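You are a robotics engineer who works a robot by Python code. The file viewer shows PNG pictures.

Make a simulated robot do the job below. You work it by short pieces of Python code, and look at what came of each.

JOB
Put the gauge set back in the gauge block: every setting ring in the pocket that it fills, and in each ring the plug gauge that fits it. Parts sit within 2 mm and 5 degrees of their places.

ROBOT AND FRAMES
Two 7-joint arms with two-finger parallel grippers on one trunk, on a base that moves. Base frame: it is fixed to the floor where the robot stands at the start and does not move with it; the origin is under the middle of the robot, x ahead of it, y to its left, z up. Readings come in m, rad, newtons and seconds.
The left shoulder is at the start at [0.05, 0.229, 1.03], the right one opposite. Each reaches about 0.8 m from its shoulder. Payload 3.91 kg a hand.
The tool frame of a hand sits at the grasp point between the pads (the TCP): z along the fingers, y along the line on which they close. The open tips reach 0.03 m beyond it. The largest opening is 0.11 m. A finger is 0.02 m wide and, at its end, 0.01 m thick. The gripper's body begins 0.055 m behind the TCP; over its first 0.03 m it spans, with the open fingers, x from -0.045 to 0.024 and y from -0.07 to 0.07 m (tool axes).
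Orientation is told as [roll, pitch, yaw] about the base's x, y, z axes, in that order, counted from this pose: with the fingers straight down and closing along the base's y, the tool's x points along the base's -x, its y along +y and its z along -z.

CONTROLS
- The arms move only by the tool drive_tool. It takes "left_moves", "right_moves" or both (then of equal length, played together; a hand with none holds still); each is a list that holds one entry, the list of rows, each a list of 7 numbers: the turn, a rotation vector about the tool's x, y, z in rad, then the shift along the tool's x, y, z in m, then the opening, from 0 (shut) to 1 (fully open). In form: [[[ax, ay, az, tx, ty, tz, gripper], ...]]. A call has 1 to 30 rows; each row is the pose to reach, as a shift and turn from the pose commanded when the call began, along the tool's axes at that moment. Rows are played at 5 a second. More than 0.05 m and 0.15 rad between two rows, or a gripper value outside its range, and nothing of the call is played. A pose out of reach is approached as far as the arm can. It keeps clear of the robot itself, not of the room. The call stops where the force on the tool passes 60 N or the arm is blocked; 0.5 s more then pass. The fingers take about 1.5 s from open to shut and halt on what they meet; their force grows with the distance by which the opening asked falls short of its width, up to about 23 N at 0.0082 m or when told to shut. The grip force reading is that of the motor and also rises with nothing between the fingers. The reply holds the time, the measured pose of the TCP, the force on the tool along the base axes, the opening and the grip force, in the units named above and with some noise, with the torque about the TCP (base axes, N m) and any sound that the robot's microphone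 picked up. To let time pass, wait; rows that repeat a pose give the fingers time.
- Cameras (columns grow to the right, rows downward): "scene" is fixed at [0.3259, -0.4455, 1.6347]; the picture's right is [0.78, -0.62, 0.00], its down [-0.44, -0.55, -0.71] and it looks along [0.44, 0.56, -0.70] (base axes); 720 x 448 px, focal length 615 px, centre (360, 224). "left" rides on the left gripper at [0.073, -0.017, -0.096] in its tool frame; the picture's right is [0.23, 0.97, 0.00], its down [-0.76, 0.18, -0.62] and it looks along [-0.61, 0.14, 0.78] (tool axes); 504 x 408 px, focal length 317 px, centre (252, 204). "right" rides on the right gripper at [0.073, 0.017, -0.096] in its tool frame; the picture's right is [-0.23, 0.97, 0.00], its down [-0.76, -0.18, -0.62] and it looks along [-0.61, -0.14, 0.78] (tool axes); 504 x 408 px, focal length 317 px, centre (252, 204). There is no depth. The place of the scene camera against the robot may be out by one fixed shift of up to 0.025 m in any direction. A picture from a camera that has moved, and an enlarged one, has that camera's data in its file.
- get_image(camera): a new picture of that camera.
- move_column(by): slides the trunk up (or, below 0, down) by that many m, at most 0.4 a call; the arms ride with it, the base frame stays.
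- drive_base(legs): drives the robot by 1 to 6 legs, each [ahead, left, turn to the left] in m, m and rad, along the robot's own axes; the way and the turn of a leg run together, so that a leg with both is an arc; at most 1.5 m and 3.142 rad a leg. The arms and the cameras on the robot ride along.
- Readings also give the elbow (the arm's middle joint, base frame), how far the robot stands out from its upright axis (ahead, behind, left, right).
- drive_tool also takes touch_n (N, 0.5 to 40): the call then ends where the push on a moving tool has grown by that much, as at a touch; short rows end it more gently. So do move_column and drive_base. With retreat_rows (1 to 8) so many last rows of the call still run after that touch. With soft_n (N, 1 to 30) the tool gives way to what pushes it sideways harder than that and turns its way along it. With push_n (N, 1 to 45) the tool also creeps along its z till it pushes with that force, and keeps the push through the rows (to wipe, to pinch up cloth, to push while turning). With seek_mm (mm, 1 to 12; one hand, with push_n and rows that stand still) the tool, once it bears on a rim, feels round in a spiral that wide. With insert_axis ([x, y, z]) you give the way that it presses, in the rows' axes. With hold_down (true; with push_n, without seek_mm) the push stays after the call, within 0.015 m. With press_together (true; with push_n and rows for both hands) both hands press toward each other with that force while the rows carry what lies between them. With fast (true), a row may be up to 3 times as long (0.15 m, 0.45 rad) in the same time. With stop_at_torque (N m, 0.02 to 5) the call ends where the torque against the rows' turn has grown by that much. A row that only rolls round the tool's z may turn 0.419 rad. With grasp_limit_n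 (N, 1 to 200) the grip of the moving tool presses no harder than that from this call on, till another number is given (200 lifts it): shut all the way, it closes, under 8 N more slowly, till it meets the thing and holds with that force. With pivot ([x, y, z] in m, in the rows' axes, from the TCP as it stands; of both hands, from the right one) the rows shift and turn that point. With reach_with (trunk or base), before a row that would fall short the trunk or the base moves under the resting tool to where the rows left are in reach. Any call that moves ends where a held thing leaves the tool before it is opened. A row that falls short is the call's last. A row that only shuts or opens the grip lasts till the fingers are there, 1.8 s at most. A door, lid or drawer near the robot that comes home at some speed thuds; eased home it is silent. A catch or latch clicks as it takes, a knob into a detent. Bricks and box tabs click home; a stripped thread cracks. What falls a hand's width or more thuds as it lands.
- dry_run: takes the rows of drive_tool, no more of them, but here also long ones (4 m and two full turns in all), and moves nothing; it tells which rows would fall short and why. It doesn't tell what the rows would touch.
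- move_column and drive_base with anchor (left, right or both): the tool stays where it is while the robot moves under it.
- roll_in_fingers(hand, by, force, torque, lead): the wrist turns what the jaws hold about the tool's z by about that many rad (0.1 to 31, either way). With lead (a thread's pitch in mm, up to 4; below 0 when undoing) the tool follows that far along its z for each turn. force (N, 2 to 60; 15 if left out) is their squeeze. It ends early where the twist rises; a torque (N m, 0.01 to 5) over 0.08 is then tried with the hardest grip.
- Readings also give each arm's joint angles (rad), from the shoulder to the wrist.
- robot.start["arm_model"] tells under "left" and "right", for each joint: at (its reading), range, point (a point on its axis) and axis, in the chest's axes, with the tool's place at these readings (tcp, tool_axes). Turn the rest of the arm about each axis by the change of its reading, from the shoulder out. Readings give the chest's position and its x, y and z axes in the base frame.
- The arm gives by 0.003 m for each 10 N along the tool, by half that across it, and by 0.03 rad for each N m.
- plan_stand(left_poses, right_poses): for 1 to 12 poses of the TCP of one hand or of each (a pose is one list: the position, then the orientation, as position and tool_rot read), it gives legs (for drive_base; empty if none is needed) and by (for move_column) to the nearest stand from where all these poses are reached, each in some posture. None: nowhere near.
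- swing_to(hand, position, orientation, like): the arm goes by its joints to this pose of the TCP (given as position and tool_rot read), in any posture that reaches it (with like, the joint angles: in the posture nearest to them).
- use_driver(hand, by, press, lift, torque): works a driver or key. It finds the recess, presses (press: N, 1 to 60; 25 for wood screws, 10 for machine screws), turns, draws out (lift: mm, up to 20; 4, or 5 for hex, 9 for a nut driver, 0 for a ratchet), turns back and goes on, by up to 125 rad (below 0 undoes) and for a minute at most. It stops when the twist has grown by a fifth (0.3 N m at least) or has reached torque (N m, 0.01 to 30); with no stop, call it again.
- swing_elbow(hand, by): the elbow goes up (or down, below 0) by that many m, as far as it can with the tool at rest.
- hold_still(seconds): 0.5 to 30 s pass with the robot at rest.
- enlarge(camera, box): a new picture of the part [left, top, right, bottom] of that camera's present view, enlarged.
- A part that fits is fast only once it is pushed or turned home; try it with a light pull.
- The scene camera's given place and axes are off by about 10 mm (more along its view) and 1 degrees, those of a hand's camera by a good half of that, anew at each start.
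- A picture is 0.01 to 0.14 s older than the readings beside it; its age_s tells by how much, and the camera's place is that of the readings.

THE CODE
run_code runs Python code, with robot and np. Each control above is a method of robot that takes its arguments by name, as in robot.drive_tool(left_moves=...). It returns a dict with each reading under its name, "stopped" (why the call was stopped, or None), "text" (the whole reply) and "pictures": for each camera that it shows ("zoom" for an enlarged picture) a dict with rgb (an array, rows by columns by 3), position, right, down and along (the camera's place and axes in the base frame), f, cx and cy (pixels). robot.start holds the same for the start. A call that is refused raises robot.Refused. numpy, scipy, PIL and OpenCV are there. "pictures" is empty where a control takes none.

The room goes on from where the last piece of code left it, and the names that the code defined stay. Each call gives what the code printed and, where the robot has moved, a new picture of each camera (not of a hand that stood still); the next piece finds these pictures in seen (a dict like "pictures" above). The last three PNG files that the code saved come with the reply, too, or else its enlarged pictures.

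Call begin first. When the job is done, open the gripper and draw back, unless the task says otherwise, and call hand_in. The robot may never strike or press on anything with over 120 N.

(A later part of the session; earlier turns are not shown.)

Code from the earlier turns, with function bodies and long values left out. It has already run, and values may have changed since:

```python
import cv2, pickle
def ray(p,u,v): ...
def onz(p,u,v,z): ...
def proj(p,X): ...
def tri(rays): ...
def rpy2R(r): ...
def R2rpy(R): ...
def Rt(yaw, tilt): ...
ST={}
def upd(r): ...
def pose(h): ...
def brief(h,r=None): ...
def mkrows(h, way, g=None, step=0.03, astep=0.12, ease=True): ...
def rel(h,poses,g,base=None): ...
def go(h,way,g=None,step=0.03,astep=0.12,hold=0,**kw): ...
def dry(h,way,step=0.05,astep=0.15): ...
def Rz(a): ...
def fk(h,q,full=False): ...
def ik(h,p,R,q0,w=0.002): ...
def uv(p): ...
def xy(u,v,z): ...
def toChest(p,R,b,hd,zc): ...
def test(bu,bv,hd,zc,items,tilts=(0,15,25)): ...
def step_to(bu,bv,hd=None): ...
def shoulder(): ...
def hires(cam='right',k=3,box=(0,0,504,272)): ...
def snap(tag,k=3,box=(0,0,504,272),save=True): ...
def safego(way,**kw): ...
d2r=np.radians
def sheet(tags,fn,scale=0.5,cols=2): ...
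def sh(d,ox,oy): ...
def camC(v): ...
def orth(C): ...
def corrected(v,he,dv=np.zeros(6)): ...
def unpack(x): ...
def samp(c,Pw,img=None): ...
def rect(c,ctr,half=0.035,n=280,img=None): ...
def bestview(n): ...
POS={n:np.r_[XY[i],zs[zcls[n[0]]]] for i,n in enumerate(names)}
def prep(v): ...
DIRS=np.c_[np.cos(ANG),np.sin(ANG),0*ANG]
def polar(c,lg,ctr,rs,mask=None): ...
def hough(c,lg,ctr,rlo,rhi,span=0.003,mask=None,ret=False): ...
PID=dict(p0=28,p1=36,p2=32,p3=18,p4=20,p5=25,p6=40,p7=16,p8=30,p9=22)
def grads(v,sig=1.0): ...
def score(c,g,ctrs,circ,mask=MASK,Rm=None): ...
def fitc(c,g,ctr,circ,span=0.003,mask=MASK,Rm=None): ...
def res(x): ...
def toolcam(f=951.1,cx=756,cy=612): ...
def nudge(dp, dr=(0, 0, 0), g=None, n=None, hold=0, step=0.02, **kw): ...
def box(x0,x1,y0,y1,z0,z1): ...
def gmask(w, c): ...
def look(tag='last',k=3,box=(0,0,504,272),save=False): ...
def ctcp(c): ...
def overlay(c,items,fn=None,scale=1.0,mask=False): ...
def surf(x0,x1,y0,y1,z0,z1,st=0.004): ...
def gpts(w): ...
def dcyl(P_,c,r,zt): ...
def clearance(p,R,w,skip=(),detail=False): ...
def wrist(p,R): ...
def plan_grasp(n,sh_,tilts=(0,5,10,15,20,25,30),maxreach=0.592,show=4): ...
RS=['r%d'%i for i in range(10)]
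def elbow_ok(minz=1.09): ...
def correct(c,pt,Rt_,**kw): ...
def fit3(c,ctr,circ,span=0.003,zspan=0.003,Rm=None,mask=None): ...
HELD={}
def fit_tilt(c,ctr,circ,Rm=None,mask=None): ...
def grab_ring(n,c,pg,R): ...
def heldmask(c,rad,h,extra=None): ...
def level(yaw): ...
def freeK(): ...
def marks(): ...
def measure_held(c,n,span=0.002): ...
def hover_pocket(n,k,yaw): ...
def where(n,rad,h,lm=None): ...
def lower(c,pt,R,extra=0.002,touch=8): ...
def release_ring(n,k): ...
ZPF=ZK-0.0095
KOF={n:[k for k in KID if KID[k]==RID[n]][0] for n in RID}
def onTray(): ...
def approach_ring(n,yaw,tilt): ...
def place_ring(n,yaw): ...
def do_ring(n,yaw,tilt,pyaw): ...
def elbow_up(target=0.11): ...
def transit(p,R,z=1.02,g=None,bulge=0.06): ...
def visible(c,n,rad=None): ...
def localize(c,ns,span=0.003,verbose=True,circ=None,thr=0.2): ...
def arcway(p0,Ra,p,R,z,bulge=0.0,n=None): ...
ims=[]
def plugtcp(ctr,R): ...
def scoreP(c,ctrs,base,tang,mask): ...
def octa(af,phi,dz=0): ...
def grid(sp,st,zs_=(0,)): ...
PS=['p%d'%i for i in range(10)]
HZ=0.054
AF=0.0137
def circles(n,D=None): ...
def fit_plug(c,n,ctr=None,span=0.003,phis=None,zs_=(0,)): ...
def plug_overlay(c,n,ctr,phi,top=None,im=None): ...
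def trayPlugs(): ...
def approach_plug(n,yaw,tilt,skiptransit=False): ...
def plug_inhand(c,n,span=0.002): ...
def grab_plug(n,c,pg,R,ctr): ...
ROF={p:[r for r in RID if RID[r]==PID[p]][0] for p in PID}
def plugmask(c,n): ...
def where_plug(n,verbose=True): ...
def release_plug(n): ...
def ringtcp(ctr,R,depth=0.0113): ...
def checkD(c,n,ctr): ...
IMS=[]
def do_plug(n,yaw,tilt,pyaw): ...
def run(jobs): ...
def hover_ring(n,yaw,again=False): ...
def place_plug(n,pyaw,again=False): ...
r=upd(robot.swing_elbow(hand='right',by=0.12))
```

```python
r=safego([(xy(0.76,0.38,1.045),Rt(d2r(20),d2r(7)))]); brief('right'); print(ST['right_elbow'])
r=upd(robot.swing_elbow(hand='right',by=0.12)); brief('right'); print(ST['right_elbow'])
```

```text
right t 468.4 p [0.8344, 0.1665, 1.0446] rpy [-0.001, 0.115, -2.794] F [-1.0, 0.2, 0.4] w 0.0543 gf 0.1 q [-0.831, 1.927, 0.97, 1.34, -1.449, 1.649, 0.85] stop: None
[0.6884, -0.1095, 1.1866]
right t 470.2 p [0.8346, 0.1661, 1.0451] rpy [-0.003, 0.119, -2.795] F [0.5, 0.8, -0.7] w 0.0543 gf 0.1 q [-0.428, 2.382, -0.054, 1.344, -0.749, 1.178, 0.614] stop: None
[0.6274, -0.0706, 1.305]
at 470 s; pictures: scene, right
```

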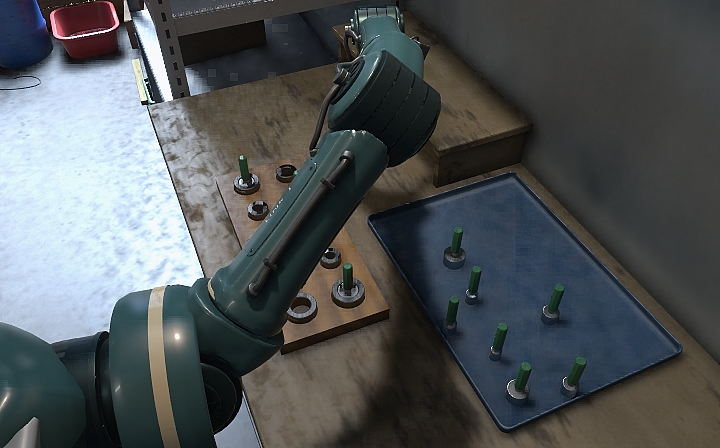

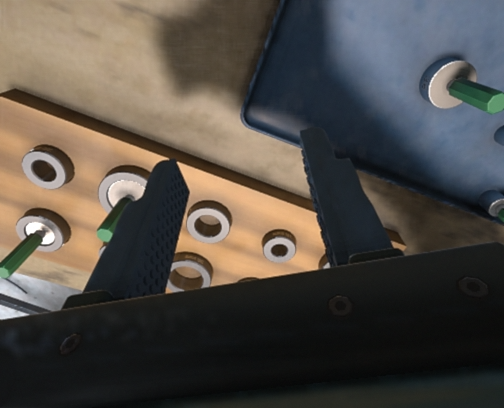

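```python
def transit(p,R,z=1.02,g=None,bulge=0.06):
    p0,Ra=pose('right')
    if p0[2]<z-0.004:
        r=nudge([0,0,z-p0[2]],step=0.025)
        if r['stopped']: raise RuntimeError(r['stopped'])
    p0,Ra=pose('right'); way=arcway(p0,Ra,p,R,z,bulge); i=0; lowest=9
    while i<len(way):
        elbow_up(0.14)
        for m in (2,1):
            t=dry('right',way[i:i+m])['text']
            if 'every row is in reach' in t: break
        else: raise RuntimeError('DRY '+t+str(ST['right_joint angles']))
        r=go('right',way[i:i+m],g=g,step=0.035,astep=0.13); i+=m
        if r['stopped']: raise RuntimeError(r['stopped'])
        lowest=min(lowest,ST['right_elbow'][2])
    p1,R1=pose('right')
    if np.linalg.norm(p1-way[-1][0])>0.008: raise RuntimeError('transit fell short '+r['text'])
    elbow_up()
    t=dry('right',[((np.r_[p[:2],z]+p)/2,R),(np.array(p),R)])['text']
    print('transit: lowest elbow',lowest,'q',ST['right_joint angles'])
    if 'every row is in reach' not in t: raise RuntimeError('DRY down '+t)
run([('p4',0,6,40),('p3',0,6,30)])
```

```text
transit: lowest elbow 1.2779 q [0.747, 2.398, -0.901, 1.969, -1.103, 1.319, 0.883]
p4 seen offset [ 0.6 -1.   0. ] phi 36.0 ratio 2.80
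yaw -9.0 clearance 33.0 p7
second look offset [ 0.4 -0.1 55.6] ratio 2.41
third look offset [-0.6  1.   4.2] z 0.8854 ratio 3.13
diameter check [(20, 0.73), (22, 0.32), (18, 0.26)] expected 20
right t 482.1 p [0.7601, -0.0871, 0.9351] rpy [-0.004, 0.101, 2.985] F [-0.8, 1.1, -0.2] w 0.0135 gf 22.9 q [0.682, 2.276, -1.152, 2.049, -1.306, 1.021, 1.148] stop: None
in hand: body [-0.  0. -0.] top [ 0. -0.  0.] ratios 2.52 1.75 F [-0.39, 0.23, -0.99]
clearance at seat 31.1 r5
transit: lowest elbow 1.237 q [-0.927, 2.527, 0.642, 1.031, -0.925, 1.367, 0.581]
localize ['r5', 'r1', 'r9', 'r6', 'r7'] shift mm [ 0.4 -0.8 -1.3] ratio 1.88
  ring alone [-0.2 -0.1  0. ] vis 0.68 ratio 1.28 | slip body [0.01 0.14 0.  ] top [-0.19 -0.55 -0.02] ratios 2.00 1.59
  plug-seat mm [ 0.73 -0.53 43.84] lean mrad [-10.8   9.9]
localize ['r5', 'r1', 'r9', 'r6', 'r7'] shift mm [-0.3 -0.3  0. ] ratio 1.90
  ring alone [-0.3 -0.2  0. ] vis 0.60 ratio 1.29 | slip body [0.08 0.06 0.01] top [-0.12 -0.63 -0.01] ratios 1.92 1.61
  plug-seat mm [ 0.32  0.04 26.6 ] lean mrad [-11.1  -2. ]
right t 497.9 p [0.7518, 0.3391, 0.9492] rpy [0.003, 0.109, -2.449] F [0.8, -1.5, 4.9] w 0.0135 gf 23.3 q [-1.051, 2.505, 0.592, 1.122, -0.949, 1.152, 0.628] stop: None
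plug - seat [-0.95  0.01  1.13] F [0.22, -0.8, 5.2] top slip [-0.1 -0.6 -0. ]
p4 in r9 offset mm [-2.  -1.  -2.5] ratio 1.73
transit: lowest elbow 1.2018 q [0.602, 2.232, -0.799, 1.709, -1.131, 1.351, 0.817]
p3 seen offset [ 1.2 -0.6  0. ] phi 6.0 ratio 2.53
yaw 6.0 clearance 42.4 p1
second look offset [ 1.3  0.1 56.5] ratio 2.25
third look offset [-0.4  0.7  5.3] z 0.8844413312360491 ratio 2.69
diameter check [(18, 0.53), (16, 0.27), (20, 0.26)] expected 18
right t 517.1 p [0.8255, -0.0664, 0.9323] rpy [-0.005, 0.106, -3.032] F [-0.3, -0.3, -0.6] w 0.0131 gf 23.4 q [0.599, 2.117, -1.045, 1.775, -1.25, 1.07, 0.766] stop: None
in hand: body [-0.49 -0.06 -0.05] top [-0.82 -0.7  -0.08] ratios 1.97 1.53 F [-0.12, 0.26, -0.44]
clearance at seat 28.2 r5
transit: lowest elbow 1.2369 q [-0.684, 2.389, 0.639, 1.597, -1.056, 1.318, 1.121]
localize ['r5', 'r1', 'r6', 'r3', 'r7', 'r4', 'r2'] shift mm [ 0.  -0.3 -0.2] ratio 2.24
  ring alone [-0.2  0.1  0. ] vis 0.70 ratio 1.30 | slip body [0.09 0.05 0.01] top [0.09 0.05 0.01] ratios 1.76 1.63
  plug-seat mm [ 0.9  -1.12 44.99] lean mrad [-7.4  8.7]
localize ['r5', 'r1', 'r6', 'r7', 'r4', 'r2'] shift mm [-0.1  -0.5   0.55] ratio 2.52
  ring alone [-0.2  0.   0. ] vis 0.57 ratio 1.31 | slip body [0.09 0.05 0.01] top [0.09 0.05 0.01] ratios 1.81 1.65
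  plug-seat mm [-0.29 -0.1  25.95] lean mrad [-8.7  7.8]
right t 532.5 p [0.6597, 0.2867, 0.9481] rpy [0.001, 0.112, -2.62] F [0.3, -1.9, 3.0] w 0.0131 gf 22.9 q [-0.84, 2.382, 0.578, 1.67, -1.173, 1.096, 1.203] stop: None
plug - seat [-0.38  0.47 -0.17] F [0.26, -0.61, 4.34] top slip [0.1 0.  0. ]
p3 in r6 offset mm [-0.6  0.6 -0.5] ratio 1.62
at 536 s; pictures: scene, right, o.png
```

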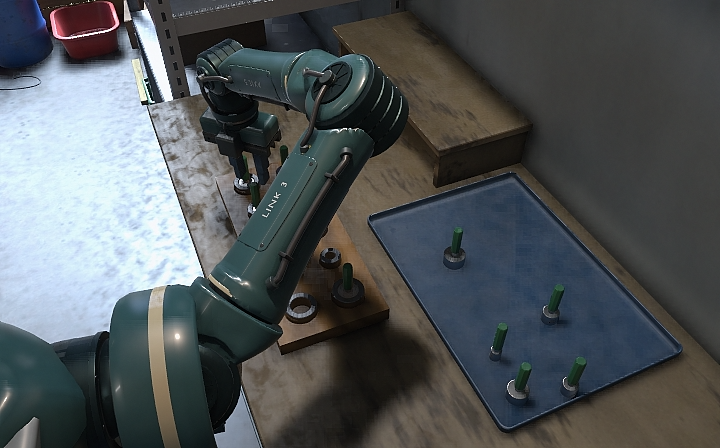

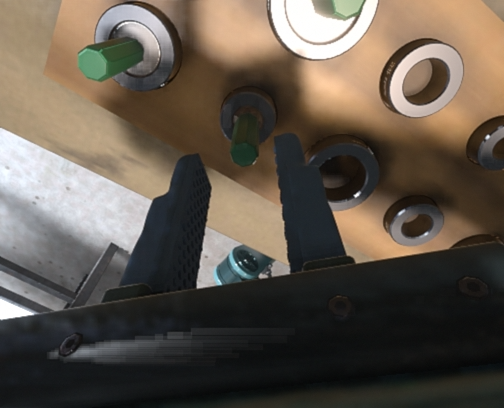

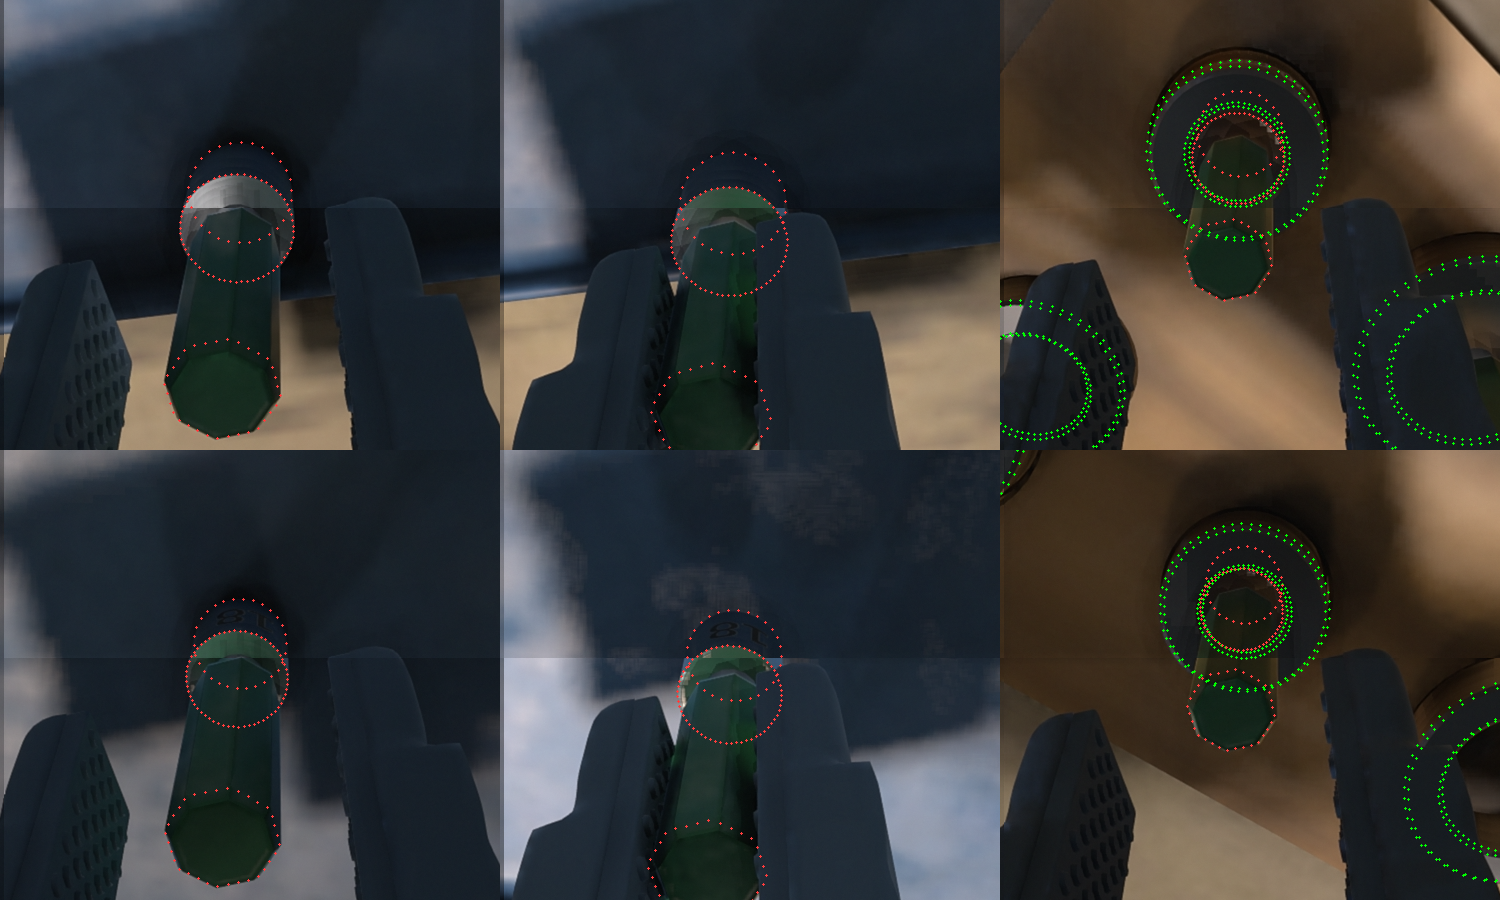

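```python
POS['p4']=POS['r9']-[0,0,0.002]
run([('p1',10,8,30),('p5',-10,8,30)])
```

```text
transit: lowest elbow 1.2124 q [0.415, 1.93, -0.403, 1.511, -1.342, 1.525, 0.771]
p1 seen offset [1.6 0.6 0. ] phi 27.0 ratio 3.14
yaw 27.0 clearance 101.0 p5
second look offset [ 0.  -0.6 54.2] ratio 2.63
third look offset [-0.6 -0.2  4.1] z 0.8844413312360491 ratio 2.98
diameter check [(36, 0.6), (16, 0.24), (40, 0.19)] expected 36
right t 549.7 p [0.8621, 0.0063, 0.9335] rpy [0.002, 0.141, -2.674] F [0.0, 0.1, -0.4] w 0.0137 gf 22.7 q [0.492, 1.878, -0.757, 1.593, -1.368, 1.204, 0.501] stop: None
in hand: body [-0.71  0.09 -0.1 ] top [-0.71 -0.14 -0.1 ] ratios 2.28 1.84 F [-0.08, -0.13, -1.78]
clearance at seat 35.0 r4
transit: lowest elbow 1.2607 q [-0.33, 2.33, 0.354, 1.93, -1.044, 1.216, 1.183]
localize ['r6', 'r3', 'r7', 'r8', 'r0', 'r4', 'r2'] shift mm [ 0.2  -0.3  -0.55] ratio 2.45
  ring alone [-0.1 -0.1  0. ] vis 0.68 ratio 1.41 | slip body [-0. -0. -0.] top [-0. -0.  0.] ratios 1.88 1.71
  plug-seat mm [-0.79 -0.86 44.8 ] lean mrad [1.7 0. ]
localize ['r6', 'r3', 'r7', 'r8', 'r0', 'r4', 'r2'] shift mm [ 0.1   0.2  -0.55] ratio 2.63
  ring alone [ 0.  -0.3  0. ] vis 0.62 ratio 1.51 | slip body [-0.  0. -0.] top [0.09 0.05 0.01] ratios 1.71 1.65
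  plug-seat mm [-0.31 -0.82 25.1 ] lean mrad [-3.2  5.9]
STOPPED: stopped in row 19 (right hand): the force on the tool changed by as much as was asked; the commanded pose now lies on the row's line, as far along as the tool got
right t 565.4 p [0.6388, 0.2128, 0.9486] rpy [0.003, 0.142, -2.616] F [0.4, -0.3, 0.3] w 0.0137 gf 22.9 q [-0.531, 2.346, 0.278, 2.002, -1.218, 0.956, 1.306] stop: stopped in row 19 (right hand): the force on the tool changed by as much as was asked; the commanded pose now lies on the row's line, as far along as the tool got
plug - seat [0.6  0.53 0.98] F [0.0, -0.42, -0.04] top slip [-0.1 -0.5 -0. ]
p1 in r2 offset mm [ 0.   0.6 -1. ] ratio 1.74
transit: lowest elbow 1.229 q [0.585, 2.229, -0.977, 1.375, -1.065, 1.316, 0.613]
p5 seen offset [-1.2  0.4  0. ] phi 36.0 ratio 2.51
yaw -9.0 clearance 50.3 p9
second look offset [ 0.6 -0.1 55.5] ratio 2.43
third look offset [-0.3 -0.8  4.4] z 0.8844413312360491 ratio 3.07
diameter check [(25, 0.66), (32, 0.25), (28, 0.24)] expected 25
right t 582.8 p [0.8919, -0.1641, 0.9331] rpy [0.0, 0.139, 2.984] F [0.6, 0.0, 0.8] w 0.0135 gf 23.5 q [0.606, 2.115, -1.206, 1.449, -1.117, 1.049, 0.653] stop: None
in hand: body [-0.36  0.26 -0.05] top [-0.31 -0.05 -0.04] ratios 2.34 1.74 F [-0.26, 0.77, -0.84]
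clearance at seat 29.5 r5
transit: lowest elbow 1.2411 q [-0.298, 2.283, 0.201, 1.77, -1.038, 1.222, 0.944]
localize ['r5', 'r1', 'r6', 'r3', 'r7', 'r8'] shift mm [-0.6  -1.1  -0.35] ratio 2.15
  ring alone [-0.2 -0.1  0. ] vis 0.65 ratio 1.29 | slip body [-0.04 -0.14 -0.01] top [ 0.05 -0.09  0.01] ratios 2.05 1.62
  plug-seat mm [ 0.57 -0.23 44.37] lean mrad [-3.6  4.1]
localize ['r5', 'r6', 'r3', 'r7', 'r8', 'r2'] shift mm [-1.    0.4  -0.95] ratio 2.32
  ring alone [-0.1  0.   0. ] vis 0.60 ratio 1.33 | slip body [-0.04 -0.14 -0.01] top [ 0.06 -0.31  0.01] ratios 1.78 1.57
  plug-seat mm [ 0.11 -0.33 25.81] lean mrad [-6.6  8.7]
right t 598.0 p [0.7119, 0.1917, 0.9494] rpy [-0.004, 0.134, -2.621] F [0.5, -0.8, 3.6] w 0.0135 gf 23.0 q [-0.473, 2.244, 0.141, 1.848, -1.173, 0.981, 1.035] stop: None
plug - seat [-0.14 -0.28  0.96] F [-0.05, -0.88, 4.49] top slip [-0.1 -0.5 -0. ]
p5 in r7 offset mm [-0.6 -0.6 -0.5] ratio 1.70
at 602 s; pictures: scene, right, o.png
```

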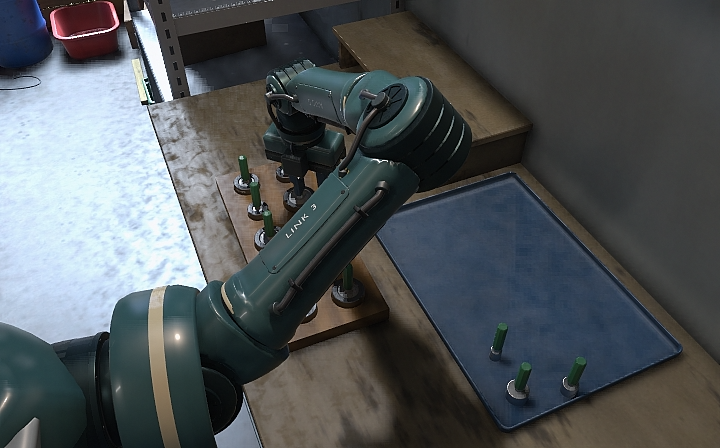

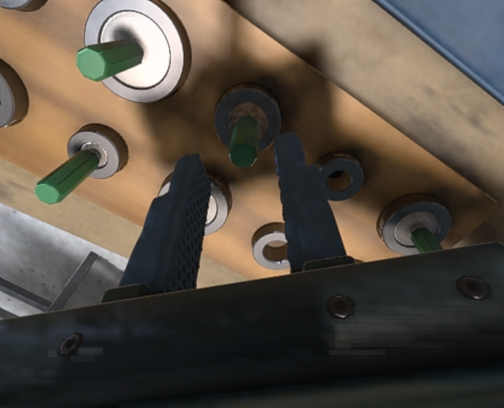

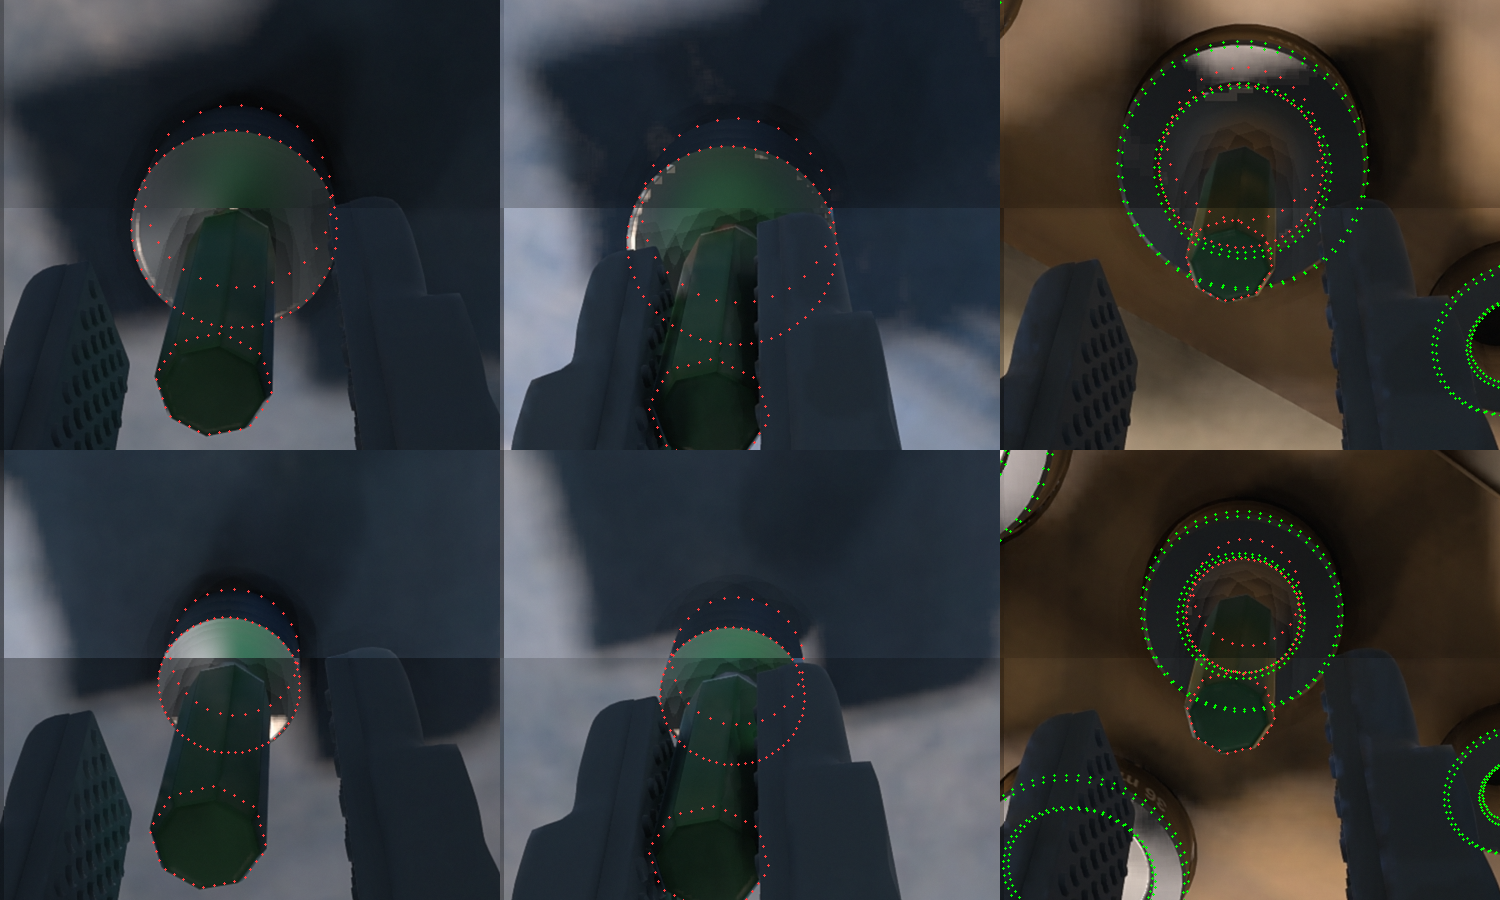

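```python
run([('p9',-20,6,30),('p7',-20,6,30)])
```

```text
transit: lowest elbow 1.2484 q [0.784, 2.487, -1.255, 1.573, -1.021, 1.288, 0.632]
p9 seen offset [0.2 0.8 0. ] phi 39.0 ratio 2.54
yaw -6.0 clearance 42.2 p8
second look offset [ 0.1 -0.3 53.1] ratio 2.12
third look offset [-0.7  0.6  5. ] z 0.884941331236049 ratio 2.21
diameter check [(22, 0.57), (20, 0.28), (16, 0.26)] expected 22
right t 615.6 p [0.817, -0.2616, 0.9339] rpy [-0.006, 0.099, 3.032] F [0.6, -0.7, 0.7] w 0.0134 gf 23.2 q [0.923, 2.374, -1.52, 1.637, -1.15, 1.059, 0.445] stop: None
in hand: body [-0.07  0.31 -0.01] top [-0.27 -0.67 -0.02] ratios 1.94 1.68 F [0.04, -0.13, -1.12]
clearance at seat 31.2 r2
transit: lowest elbow 1.2635 q [-0.009, 2.265, 0.112, 2.149, -1.021, 1.239, 1.173]
localize ['r3', 'r8', 'r0', 'r4', 'r2'] shift mm [-0.1  0.2  0.8] ratio 2.38
  ring alone [0.1 0.  0. ] vis 0.68 ratio 1.35 | slip body [ 0.05 -0.09  0.01] top [-0. -0.  0.] ratios 1.83 1.57
  plug-seat mm [ 0.61  1.48 45.25] lean mrad [-13.1  12.8]
localize ['r3', 'r8', 'r0', 'r4', 'r2'] shift mm [-1.4   0.   -0.75] ratio 2.50
  ring alone [ 0.  -0.5  0. ] vis 0.62 ratio 1.33 | slip body [ 0.05 -0.09  0.01] top [-0.  0.  0.] ratios 1.78 1.61
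  plug-seat mm [-0.92 -0.75 25.24] lean mrad [-13.8  11.5]
STOPPED: stopped in row 19 (right hand): the force on the tool changed by as much as was asked; the commanded pose now lies on the row's line, as far along as the tool got
right t 631.9 p [0.618, 0.1397, 0.9496] rpy [-0.002, 0.107, -2.617] F [-0.9, -0.5, -0.1] w 0.0134 gf 23.3 q [-0.234, 2.229, 0.037, 2.243, -1.281, 0.983, 1.328] stop: stopped in row 19 (right hand): the force on the tool changed by as much as was asked; the commanded pose now lies on the row's line, as far along as the tool got
plug - seat [-0.24 -0.31  0.42] F [0.25, -0.06, 0.23] top slip [-0. -0.  0.]
p9 in r4 offset mm [-1.2 -0.6 -2.5] ratio 1.77
transit: lowest elbow 1.2639 q [0.874, 2.442, -1.059, 1.874, -1.166, 1.382, 1.042]
p7 seen offset [ 0.2 -0.6  0. ] phi 33.0 ratio 2.54
yaw -12.0 clearance 20.2 p8
second look offset [-0.3  0.1 53.3] ratio 2.03
third look offset [ 0.7 -0.5  5.8] z 0.8854413312360491 ratio 2.09
diameter check [(16, 0.5), (18, 0.27), (25, 0.24)] expected 16
right t 649.0 p [0.7786, -0.1598, 0.9351] rpy [-0.004, 0.11, 2.929] F [0.0, 0.1, -0.9] w 0.0133 gf 22.7 q [0.946, 2.342, -1.37, 1.948, -1.349, 1.115, 0.977] stop: None
in hand: body [-0.13  0.34 -0.02] top [ 0.25 -0.26  0.03] ratios 1.99 1.65 F [-0.11, -0.33, -0.34]
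clearance at seat 31.6 r8
transit: lowest elbow 1.221 q [0.079, 2.093, -0.005, 1.991, -1.148, 1.381, 0.99]
localize ['r5', 'r3', 'r7', 'r8', 'r2'] shift mm [-0.7 -0.5  1.3] ratio 2.29
  ring alone [0.2 0.1 0. ] vis 0.70 ratio 1.31 | slip body [ 0.05 -0.09  0.01] top [-0.07 -0.27 -0.01] ratios 1.80 1.63
  plug-seat mm [ 0.97 -0.64 45.09] lean mrad [-7.4 13.3]
localize ['r3', 'r7', 'r8', 'r2'] shift mm [-0.4  0.1 -0.4] ratio 2.27
  ring alone [0.2 0.1 0. ] vis 0.60 ratio 1.43 | slip body [ 0.1  -0.17  0.01] top [-0.07 -0.27 -0.01] ratios 1.73 1.64
  plug-seat mm [-0.05  0.51 25.85] lean mrad [-6.6 13.1]
STOPPED: stopped in row 19 (right hand): the force on the tool changed by as much as was asked; the commanded pose now lies on the row's line, as far along as the tool got
right t 665.6 p [0.6917, 0.1191, 0.9489] rpy [0.002, 0.1, -2.62] F [-0.4, -0.1, 0.2] w 0.0133 gf 22.9 q [-0.07, 1.998, -0.101, 2.072, -1.361, 1.178, 1.096] stop: stopped in row 19 (right hand): the force on the tool changed by as much as was asked; the commanded pose now lies on the row's line, as far along as the tool got
plug - seat [ 0.26 -0.36  1.42] F [0.45, -0.19, 0.48] top slip [-0.2 -0.3 -0. ]
p7 in r3 offset mm [-0.4 -0.2 -0.5] ratio 1.52
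at 669 s; pictures: scene, right, o.png
```

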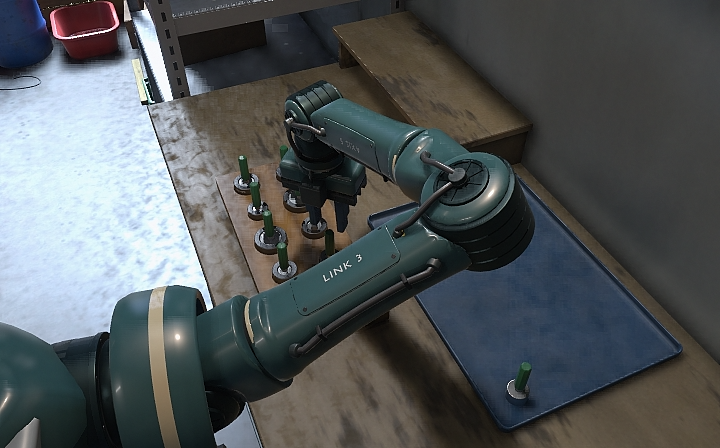

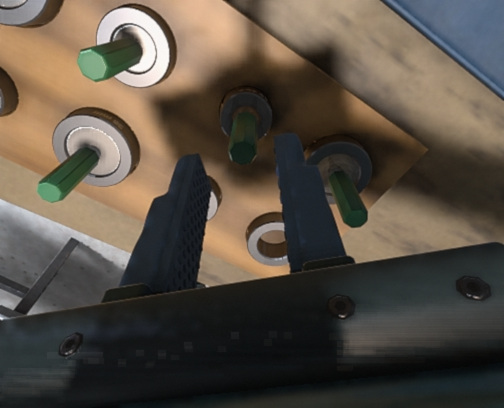

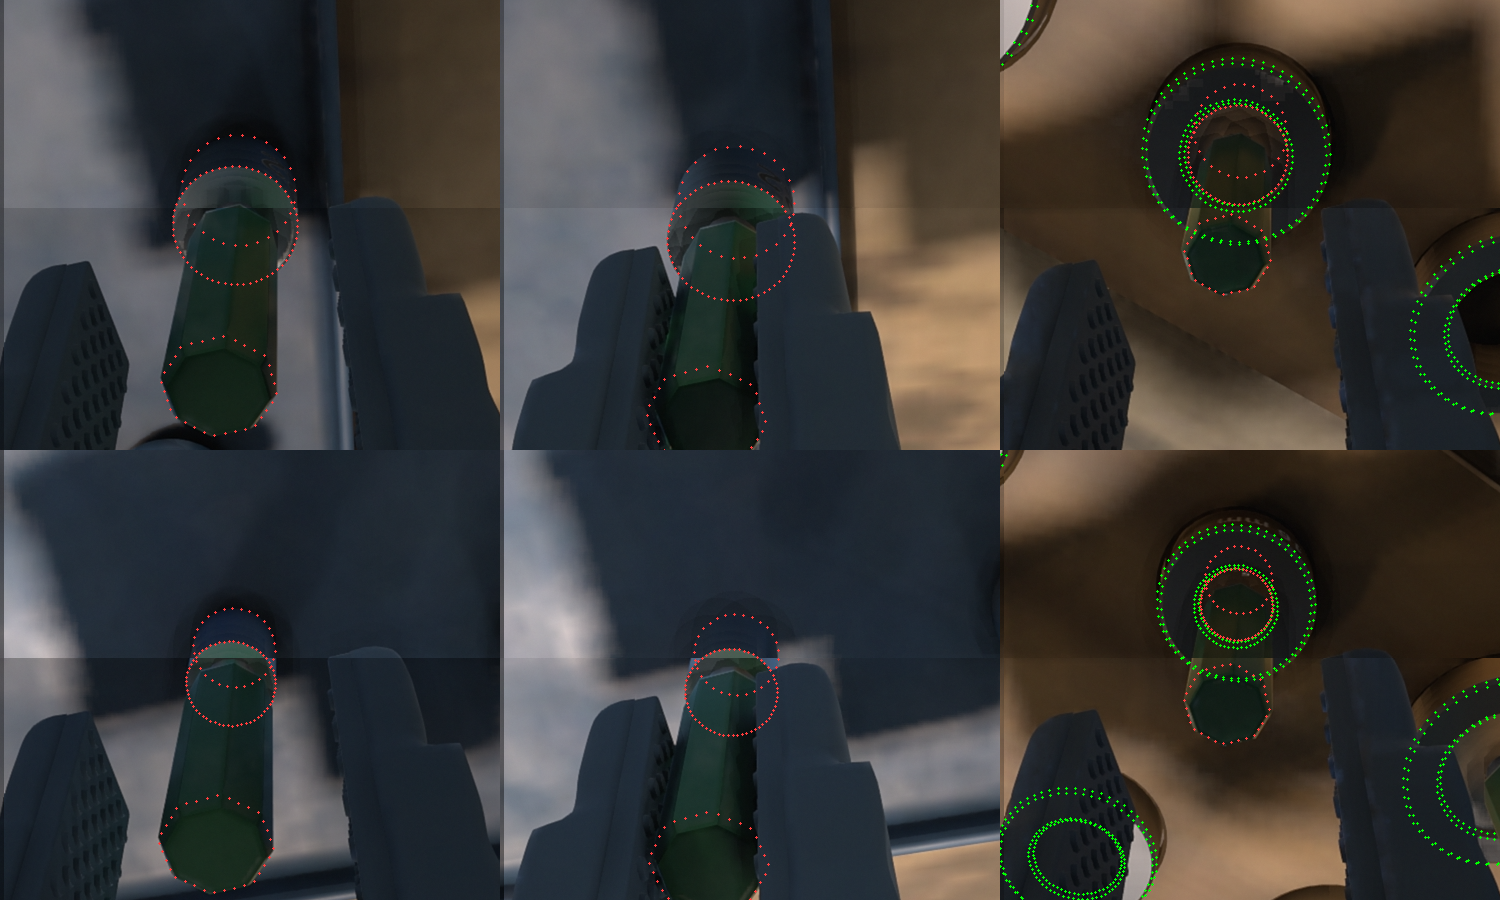

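```python
run([('p8',-20,2,30)])
```

```text
transit: lowest elbow 1.2459 q [1.014, 2.541, -1.175, 1.838, -1.15, 1.482, 0.871]
p8 seen offset [-0.6 -2.2  0. ] phi 3.0 ratio 2.53
yaw -42.0 clearance 195.2 wall
second look offset [ 0.5 -0.2 55.2] ratio 2.15
third look offset [-0.1  0.7  4. ] z 0.8854 ratio 2.20
diameter check [(30, 0.64), (28, 0.3), (16, 0.25)] expected 30
right t 682.0 p [0.7564, -0.223, 0.9351] rpy [-0.004, 0.04, 2.404] F [0.2, 0.6, 0.1] w 0.0137 gf 22.8 q [1.126, 2.452, -1.489, 1.906, -1.346, 1.257, 1.318] stop: None
in hand: body [-0.5   0.19 -0.02] top [-0.15  0.28 -0.01] ratios 2.25 1.61 F [0.2, -0.1, -1.29]
clearance at seat 31.4 r8
transit: lowest elbow 1.2272 q [0.487, 1.974, -0.168, 2.327, -1.112, 1.55, 1.243]
localize ['r8', 'r0', 'r4'] shift mm [0.3  1.4  0.75] ratio 2.79
  ring alone [ 0.4 -0.5  0. ] vis 0.68 ratio 1.42 | slip body [ 0.  0. -0.] top [-0.05  0.09 -0.  ] ratios 2.14 1.65
  plug-seat mm [ 0.89  0.47 48.84] lean mrad [6.9 8.4]
localize ['r8', 'r0', 'r4'] shift mm [-0.6   0.8   0.55] ratio 2.82
  ring alone [0.4 0.  0. ] vis 0.65 ratio 1.51 | slip body [-0.04 -0.14 -0.  ] top [-0. -0.  0.] ratios 1.95 1.74
  plug-seat mm [-0.21 -0.57 24.48] lean mrad [10.8 -3.8]
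STOPPED: stopped in row 18 (right hand): the force on the tool changed by as much as was asked; the commanded pose now lies on the row's line, as far along as the tool got
right t 698.0 p [0.5993, 0.0669, 0.95] rpy [0.003, 0.041, -2.621] F [0.0, -0.1, 0.5] w 0.0137 gf 22.7 q [0.4, 1.908, -0.428, 2.423, -1.408, 1.326, 1.321] stop: stopped in row 18 (right hand): the force on the tool changed by as much as was asked; the commanded pose now lies on the row's line, as far along as the tool got
plug - seat [ 0.14 -0.11  1.41] F [0.06, 0.02, 0.31] top slip [0.1 0.  0. ]
p8 in r0 offset mm [-1.   0.  -1.5] ratio 1.68
at 701 s; pictures: scene, right, o.png
```

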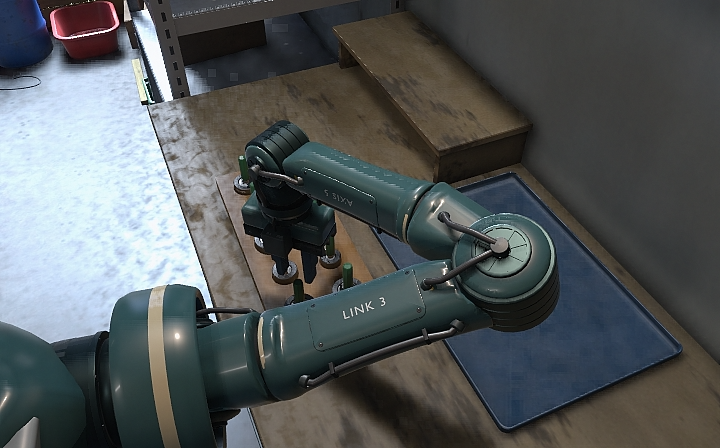

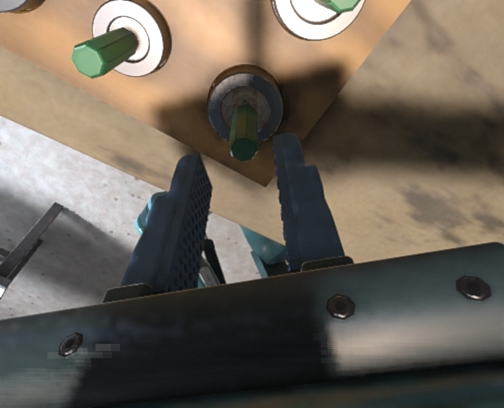

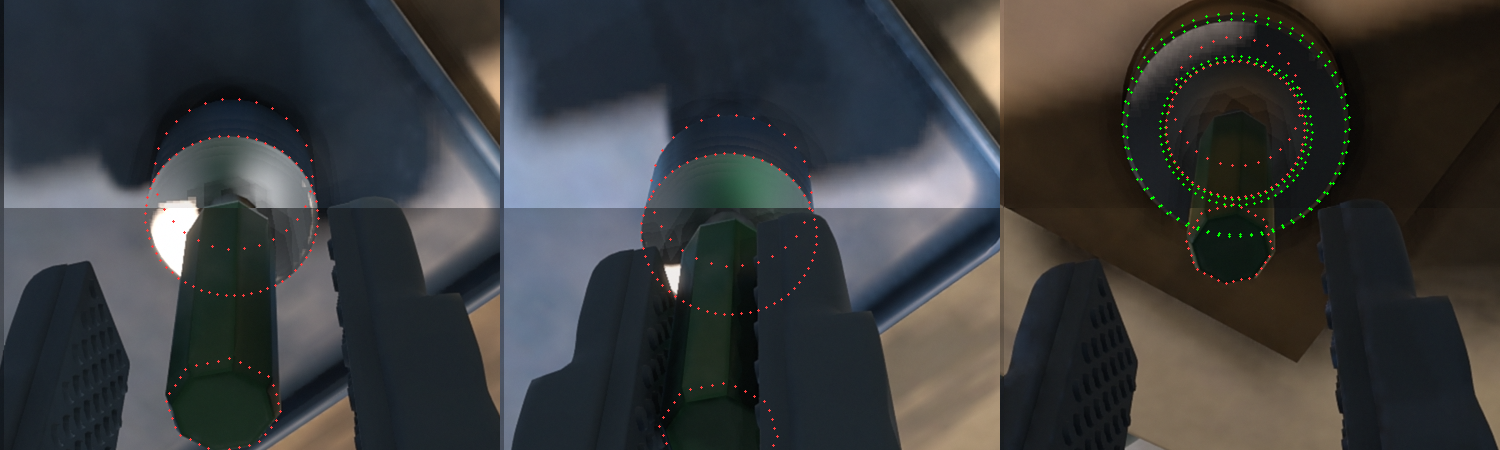

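```python
nudge([0,0,0.06]); nudge([0,0,0],g=1.0,n=1)
FIN=[]
for (u,v_,z),yaw,t in [((0.66,0.27,1.06),30,14),((0.73,0.28,1.05),-5,0),((0.74,0.46,1.05),-5,0),((0.64,0.50,1.06),45,14),((0.62,0.40,1.05),85,0)]:
    try: transit(xy(u,v_,z),Rt(d2r(yaw),d2r(t)),z=z)
    except RuntimeError as e: print(e); continue
    c=look(); localize(c,RS); FIN.append(c)
sheet([cv2.resize(c['rgb'],None,fx=0.5,fy=0.5,interpolation=cv2.INTER_AREA) for c in FIN],'o.png')
for n in PS:
    rn=ROF[n]; k=KOF[rn]; seat=np.r_[POS[k][:2],ZPF+0.022]
    cs=[c for c in FIN if visible(c,rn)>0.5]
    ds=seat+grid(0.0016,0.0002,np.arange(-0.003,0.0041,0.00025)); sc=sum(score(c,c['g'],ds,circles(rn),c['mask']) for c in cs); ring=ds[sc.argmax()]
    t0_=ring+[0,0,HZ-0.002]
    ch=[c for c in FIN if (t0_-c['position'])@c['along']>0.03 and samp(c,(t0_+DIRS[::6]*0.008)[None],c['mask']).mean()>0.9]
    ds=t0_+grid(0.003,0.0003,np.arange(-0.004,0.0061,0.0005)); best=None
    for phi in np.arange(0,45,5.):
        sc=sum(scoreP(c,ds,*octa(AF,d2r(phi)),c['mask']) for c in ch)
        if len(ch) and (best is None or sc.max()>best[0]): best=(sc.max(),ds[sc.argmax()])
    print(PID[n],'mm: ring-seat',np.round((ring-seat)*1000,1),len(cs),'views | handle top - nominal',np.round((best[1]-t0_)*1000,1) if best else None,len(ch),'views')
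```

```text
transit: lowest elbow 1.2281 q [0.452, 1.993, -0.246, 2.086, -1.326, 1.445, 0.993]
localize ['r0', 'r2', 'r3', 'r4', 'r5', 'r6', 'r7', 'r8'] shift mm [-0.8   0.   -0.95] ratio 1.80
transit: lowest elbow 1.2355 q [0.103, 1.979, -0.075, 1.674, -1.169, 1.564, 1.286]
localize ['r0', 'r1', 'r2', 'r3', 'r4', 'r5', 'r7', 'r8', 'r9'] shift mm [-0.6  -0.3  -0.35] ratio 1.80
transit: lowest elbow 1.2483 q [-0.876, 2.423, 0.435, 0.869, -0.787, 1.487, 1.044]
localize ['r1', 'r2', 'r4', 'r5', 'r6', 'r7', 'r9'] shift mm [-0.1  0.1 -0.4] ratio 1.72
transit: lowest elbow 1.2734 q [-0.723, 2.433, 0.531, 1.318, -1.014, 1.197, 0.604]
localize ['r1', 'r2', 'r5', 'r6', 'r7', 'r9'] shift mm [ 0.7   0.4  -0.55] ratio 1.61
transit: lowest elbow 1.261 q [-0.588, 2.204, 0.578, 1.593, -1.059, 1.459, 0.005]
localize ['r0', 'r2', 'r3', 'r4', 'r5', 'r6', 'r7', 'r8'] shift mm [ 0.9  -0.1  -0.75] ratio 1.77
28 mm: ring-seat [-0.2  0.2 -1. ] 2 views | handle top - nominal [-0.3  0.3 -0.5] 1 views
36 mm: ring-seat [0.  0.4 0. ] 5 views | handle top - nominal [0.  0.  0.5] 2 views
32 mm: ring-seat [0.4 0.2 0. ] 3 views | handle top - nominal [-0.6  0.3  0. ] 2 views
18 mm: ring-seat [ 0.   0.4 -0.2] 4 views | handle top - nominal [0. 0. 0.] 2 views
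20 mm: ring-seat [-0.8 -0.2 -0.8] 2 views | handle top - nominal [0.3 0.  2. ] 2 views
25 mm: ring-seat [ 0.2 -0.4  0. ] 5 views | handle top - nominal [0.  0.  0.5] 3 views
40 mm: ring-seat [0.2 0.2 0. ] 5 views | handle top - nominal [-0.6  0.3  0. ] 2 views
16 mm: ring-seat [ 0.2 -0.4  0.2] 3 views | handle top - nominal [0.3 0.  1. ] 3 views
30 mm: ring-seat [ 0.  -0.2  0.2] 3 views | handle top - nominal None 0 views
22 mm: ring-seat [0.  0.4 0.2] 4 views | handle top - nominal [ 1.2 -0.3  2. ] 2 views
at 718 s; pictures: scene, right, o.png
```

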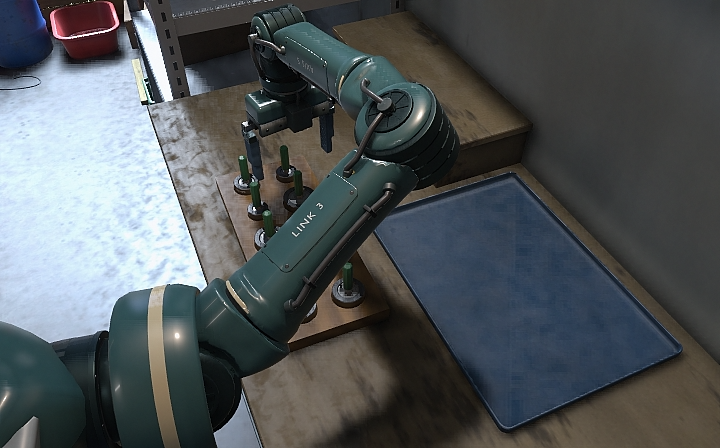

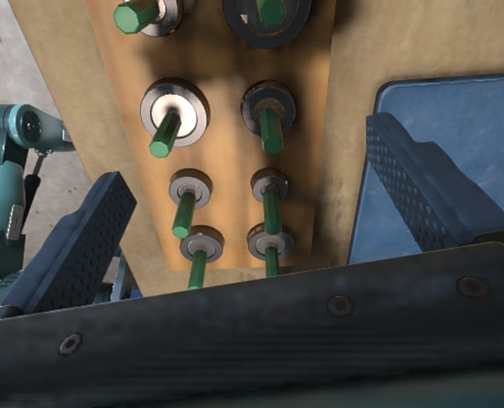

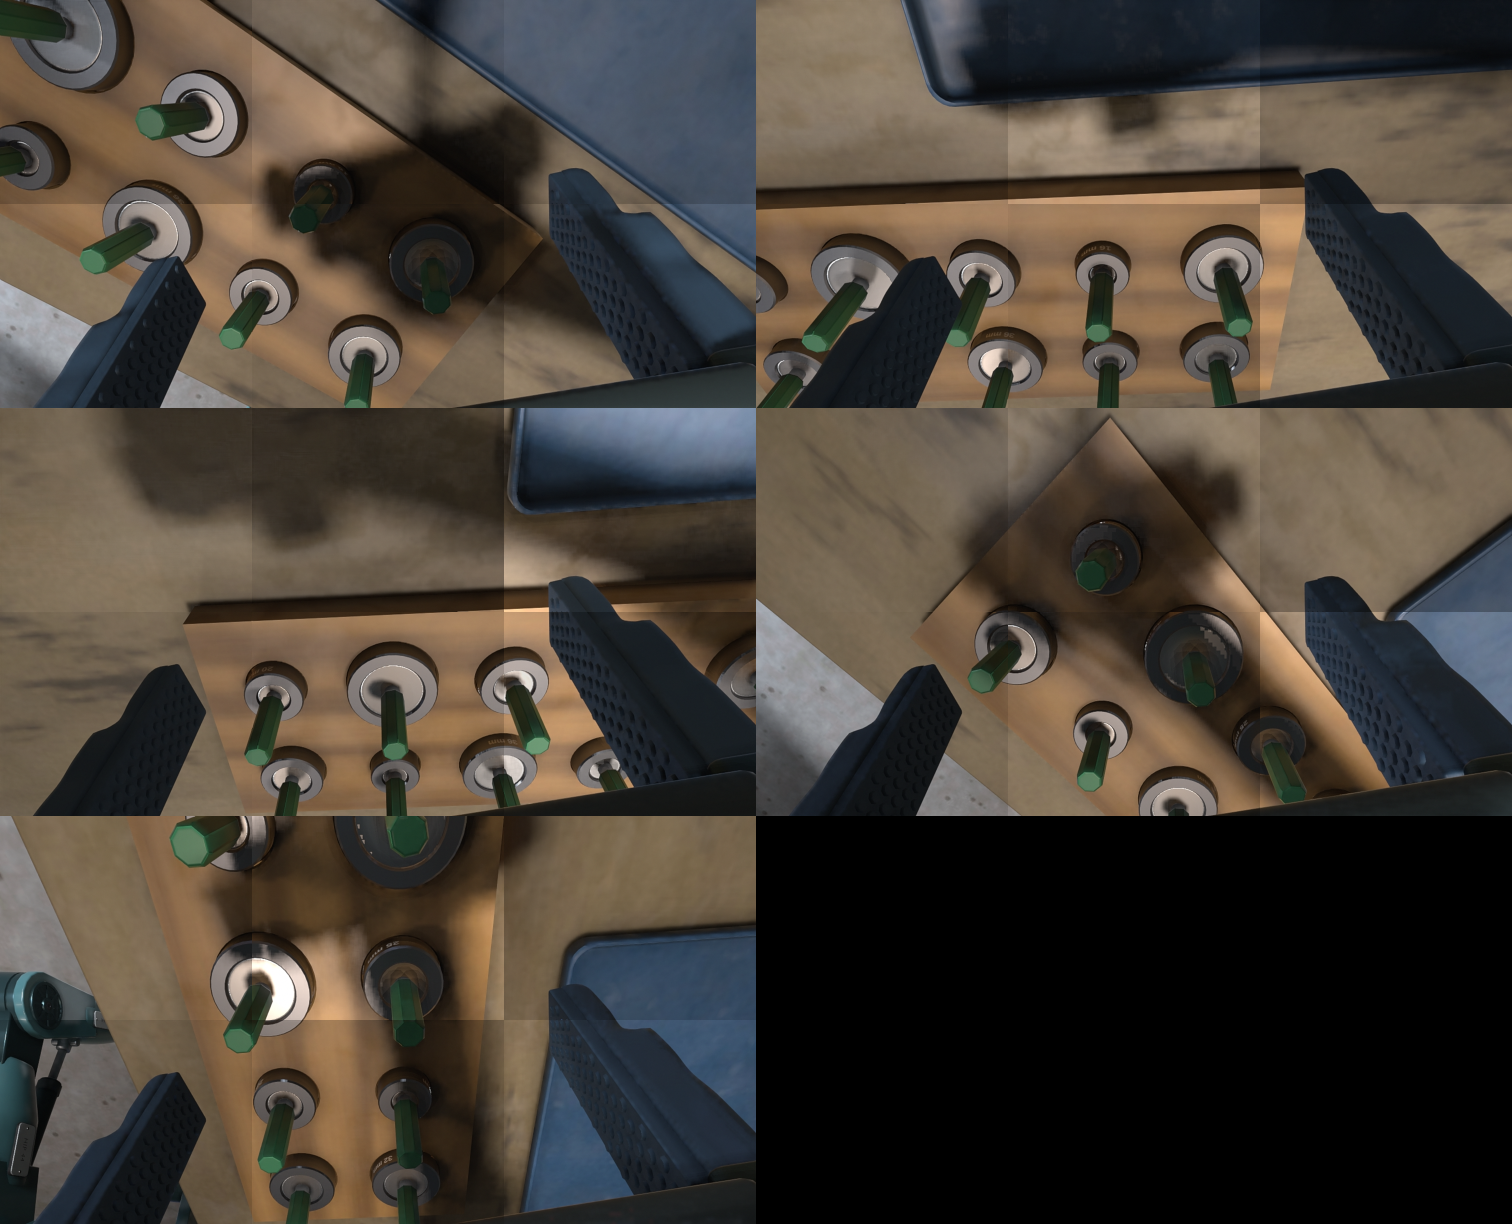

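```python
for (u,v_,z),yaw,t in [((0.76,0.50,1.02),-15,-15),((0.78,0.37,1.02),-15,-15),((0.78,0.24,1.02),-15,-15)]:
    try: transit(xy(u,v_,z),Rt(d2r(yaw),d2r(t)),z=z)
    except RuntimeError as e: print(e); continue
    c=look(); localize(c,RS); FIN.append(c)
def handle_meas(n,views):
    rn=ROF[n]; t0_=np.r_[POS[KOF[rn]][:2],ZPF+0.020+HZ]
    ch=[c for c in views if (t0_-c['position'])@c['along']>0.03 and samp(c,(t0_+DIRS[::6]*0.008)[None],c['mask']).mean()>0.9]
    ds=t0_+grid(0.0024,0.0003,np.arange(-0.003,0.0041,0.00025)); best=None
    for phi in np.arange(0,45,5.):
        sc=sum(scoreP(c,ds,*octa(AF,d2r(phi)),c['mask'])+scoreP(c,ds,*octa(AF-0.002,d2r(phi),0.001),c['mask']) for c in ch)
        if len(ch) and (best is None or sc.max()>best[0]): best=(sc.max(),ds[sc.argmax()],phi)
    return best[1],best[2],len(ch),t0_
HT={}
for n in sorted(PS,key=PID.get):
    X,phi,k_,t0_=handle_meas(n,FIN); HT[n]=(X,phi); print(PID[n],'handle top - nominal mm',np.round((X-t0_)*1000,1),k_,'views')
ims=[]
for c in FIN[5:]:
    im=c['rgb'].copy()
    for n in PS:
        t0_=np.r_[POS[KOF[ROF[n]]][:2],ZPF+0.020+HZ]
        for x,y in proj(c,t0_+octa(AF,d2r(HT[n][1]))[0][::2])-0.5: cv2.circle(im,(int(round(x)),int(round(y))),1,(255,60,60),-1)
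    ims.append(im[300:,250:1350])
sheet(ims,'o.png',cols=1)
```

```text
DRY right hand would fall short: row 1 (row 1: joint 1, 2 at its end (1 is at the shoulder); short by 0.014 m and 0.105 rad; the last pose is in reach with the trunk moved by 0.05 m; with reach_with the robot looks for a place from which the rows are in reach)[-1.075, 2.555, 0.248, 0.576, -0.34, 1.616, 0.595]
transit: lowest elbow 1.2465 q [-0.714, 2.309, 0.014, 0.944, -0.408, 1.499, 0.918]
localize ['r1', 'r2', 'r3', 'r4', 'r5', 'r6', 'r7'] shift mm [-0.3   0.3  -0.95] ratio 1.61
transit: lowest elbow 1.2458 q [-0.042, 2.19, -0.468, 1.408, -0.618, 1.412, 0.929]
localize ['r0', 'r2', 'r3', 'r4', 'r6', 'r7', 'r8', 'r9'] shift mm [-1.1 -0.8  0. ] ratio 1.62
16 handle top - nominal mm [ 0.  -0.3  1. ] 5 views
18 handle top - nominal mm [0.  0.6 0. ] 2 views
20 handle top - nominal mm [-0.6  0.   0.5] 2 views
22 handle top - nominal mm [0.3 0.6 1. ] 2 views
25 handle top - nominal mm [0.  0.  0.8] 5 views
28 handle top - nominal mm [-1.2  0.9 -2.5] 1 views
Traceback (most recent call last):
  File "code58", line 16, in <module>
    X,phi,k_,t0_=handle_meas(n,FIN); HT[n]=(X,phi); print(PID[n],'handle top - nominal mm',np.round((X-t0_)*1000,1),k_,'views')
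                 ~~~~~~~~~~~^^^^^^^
  File "code58", line 13, in handle_meas
    return best[1],best[2],len(ch),t0_
           ~~~~^^^
TypeError: 'NoneType' object is not subscriptable
at 728 s; pictures: scene, right, 2042_zoom.png, 2043_zoom.png, 2044_zoom.png
```

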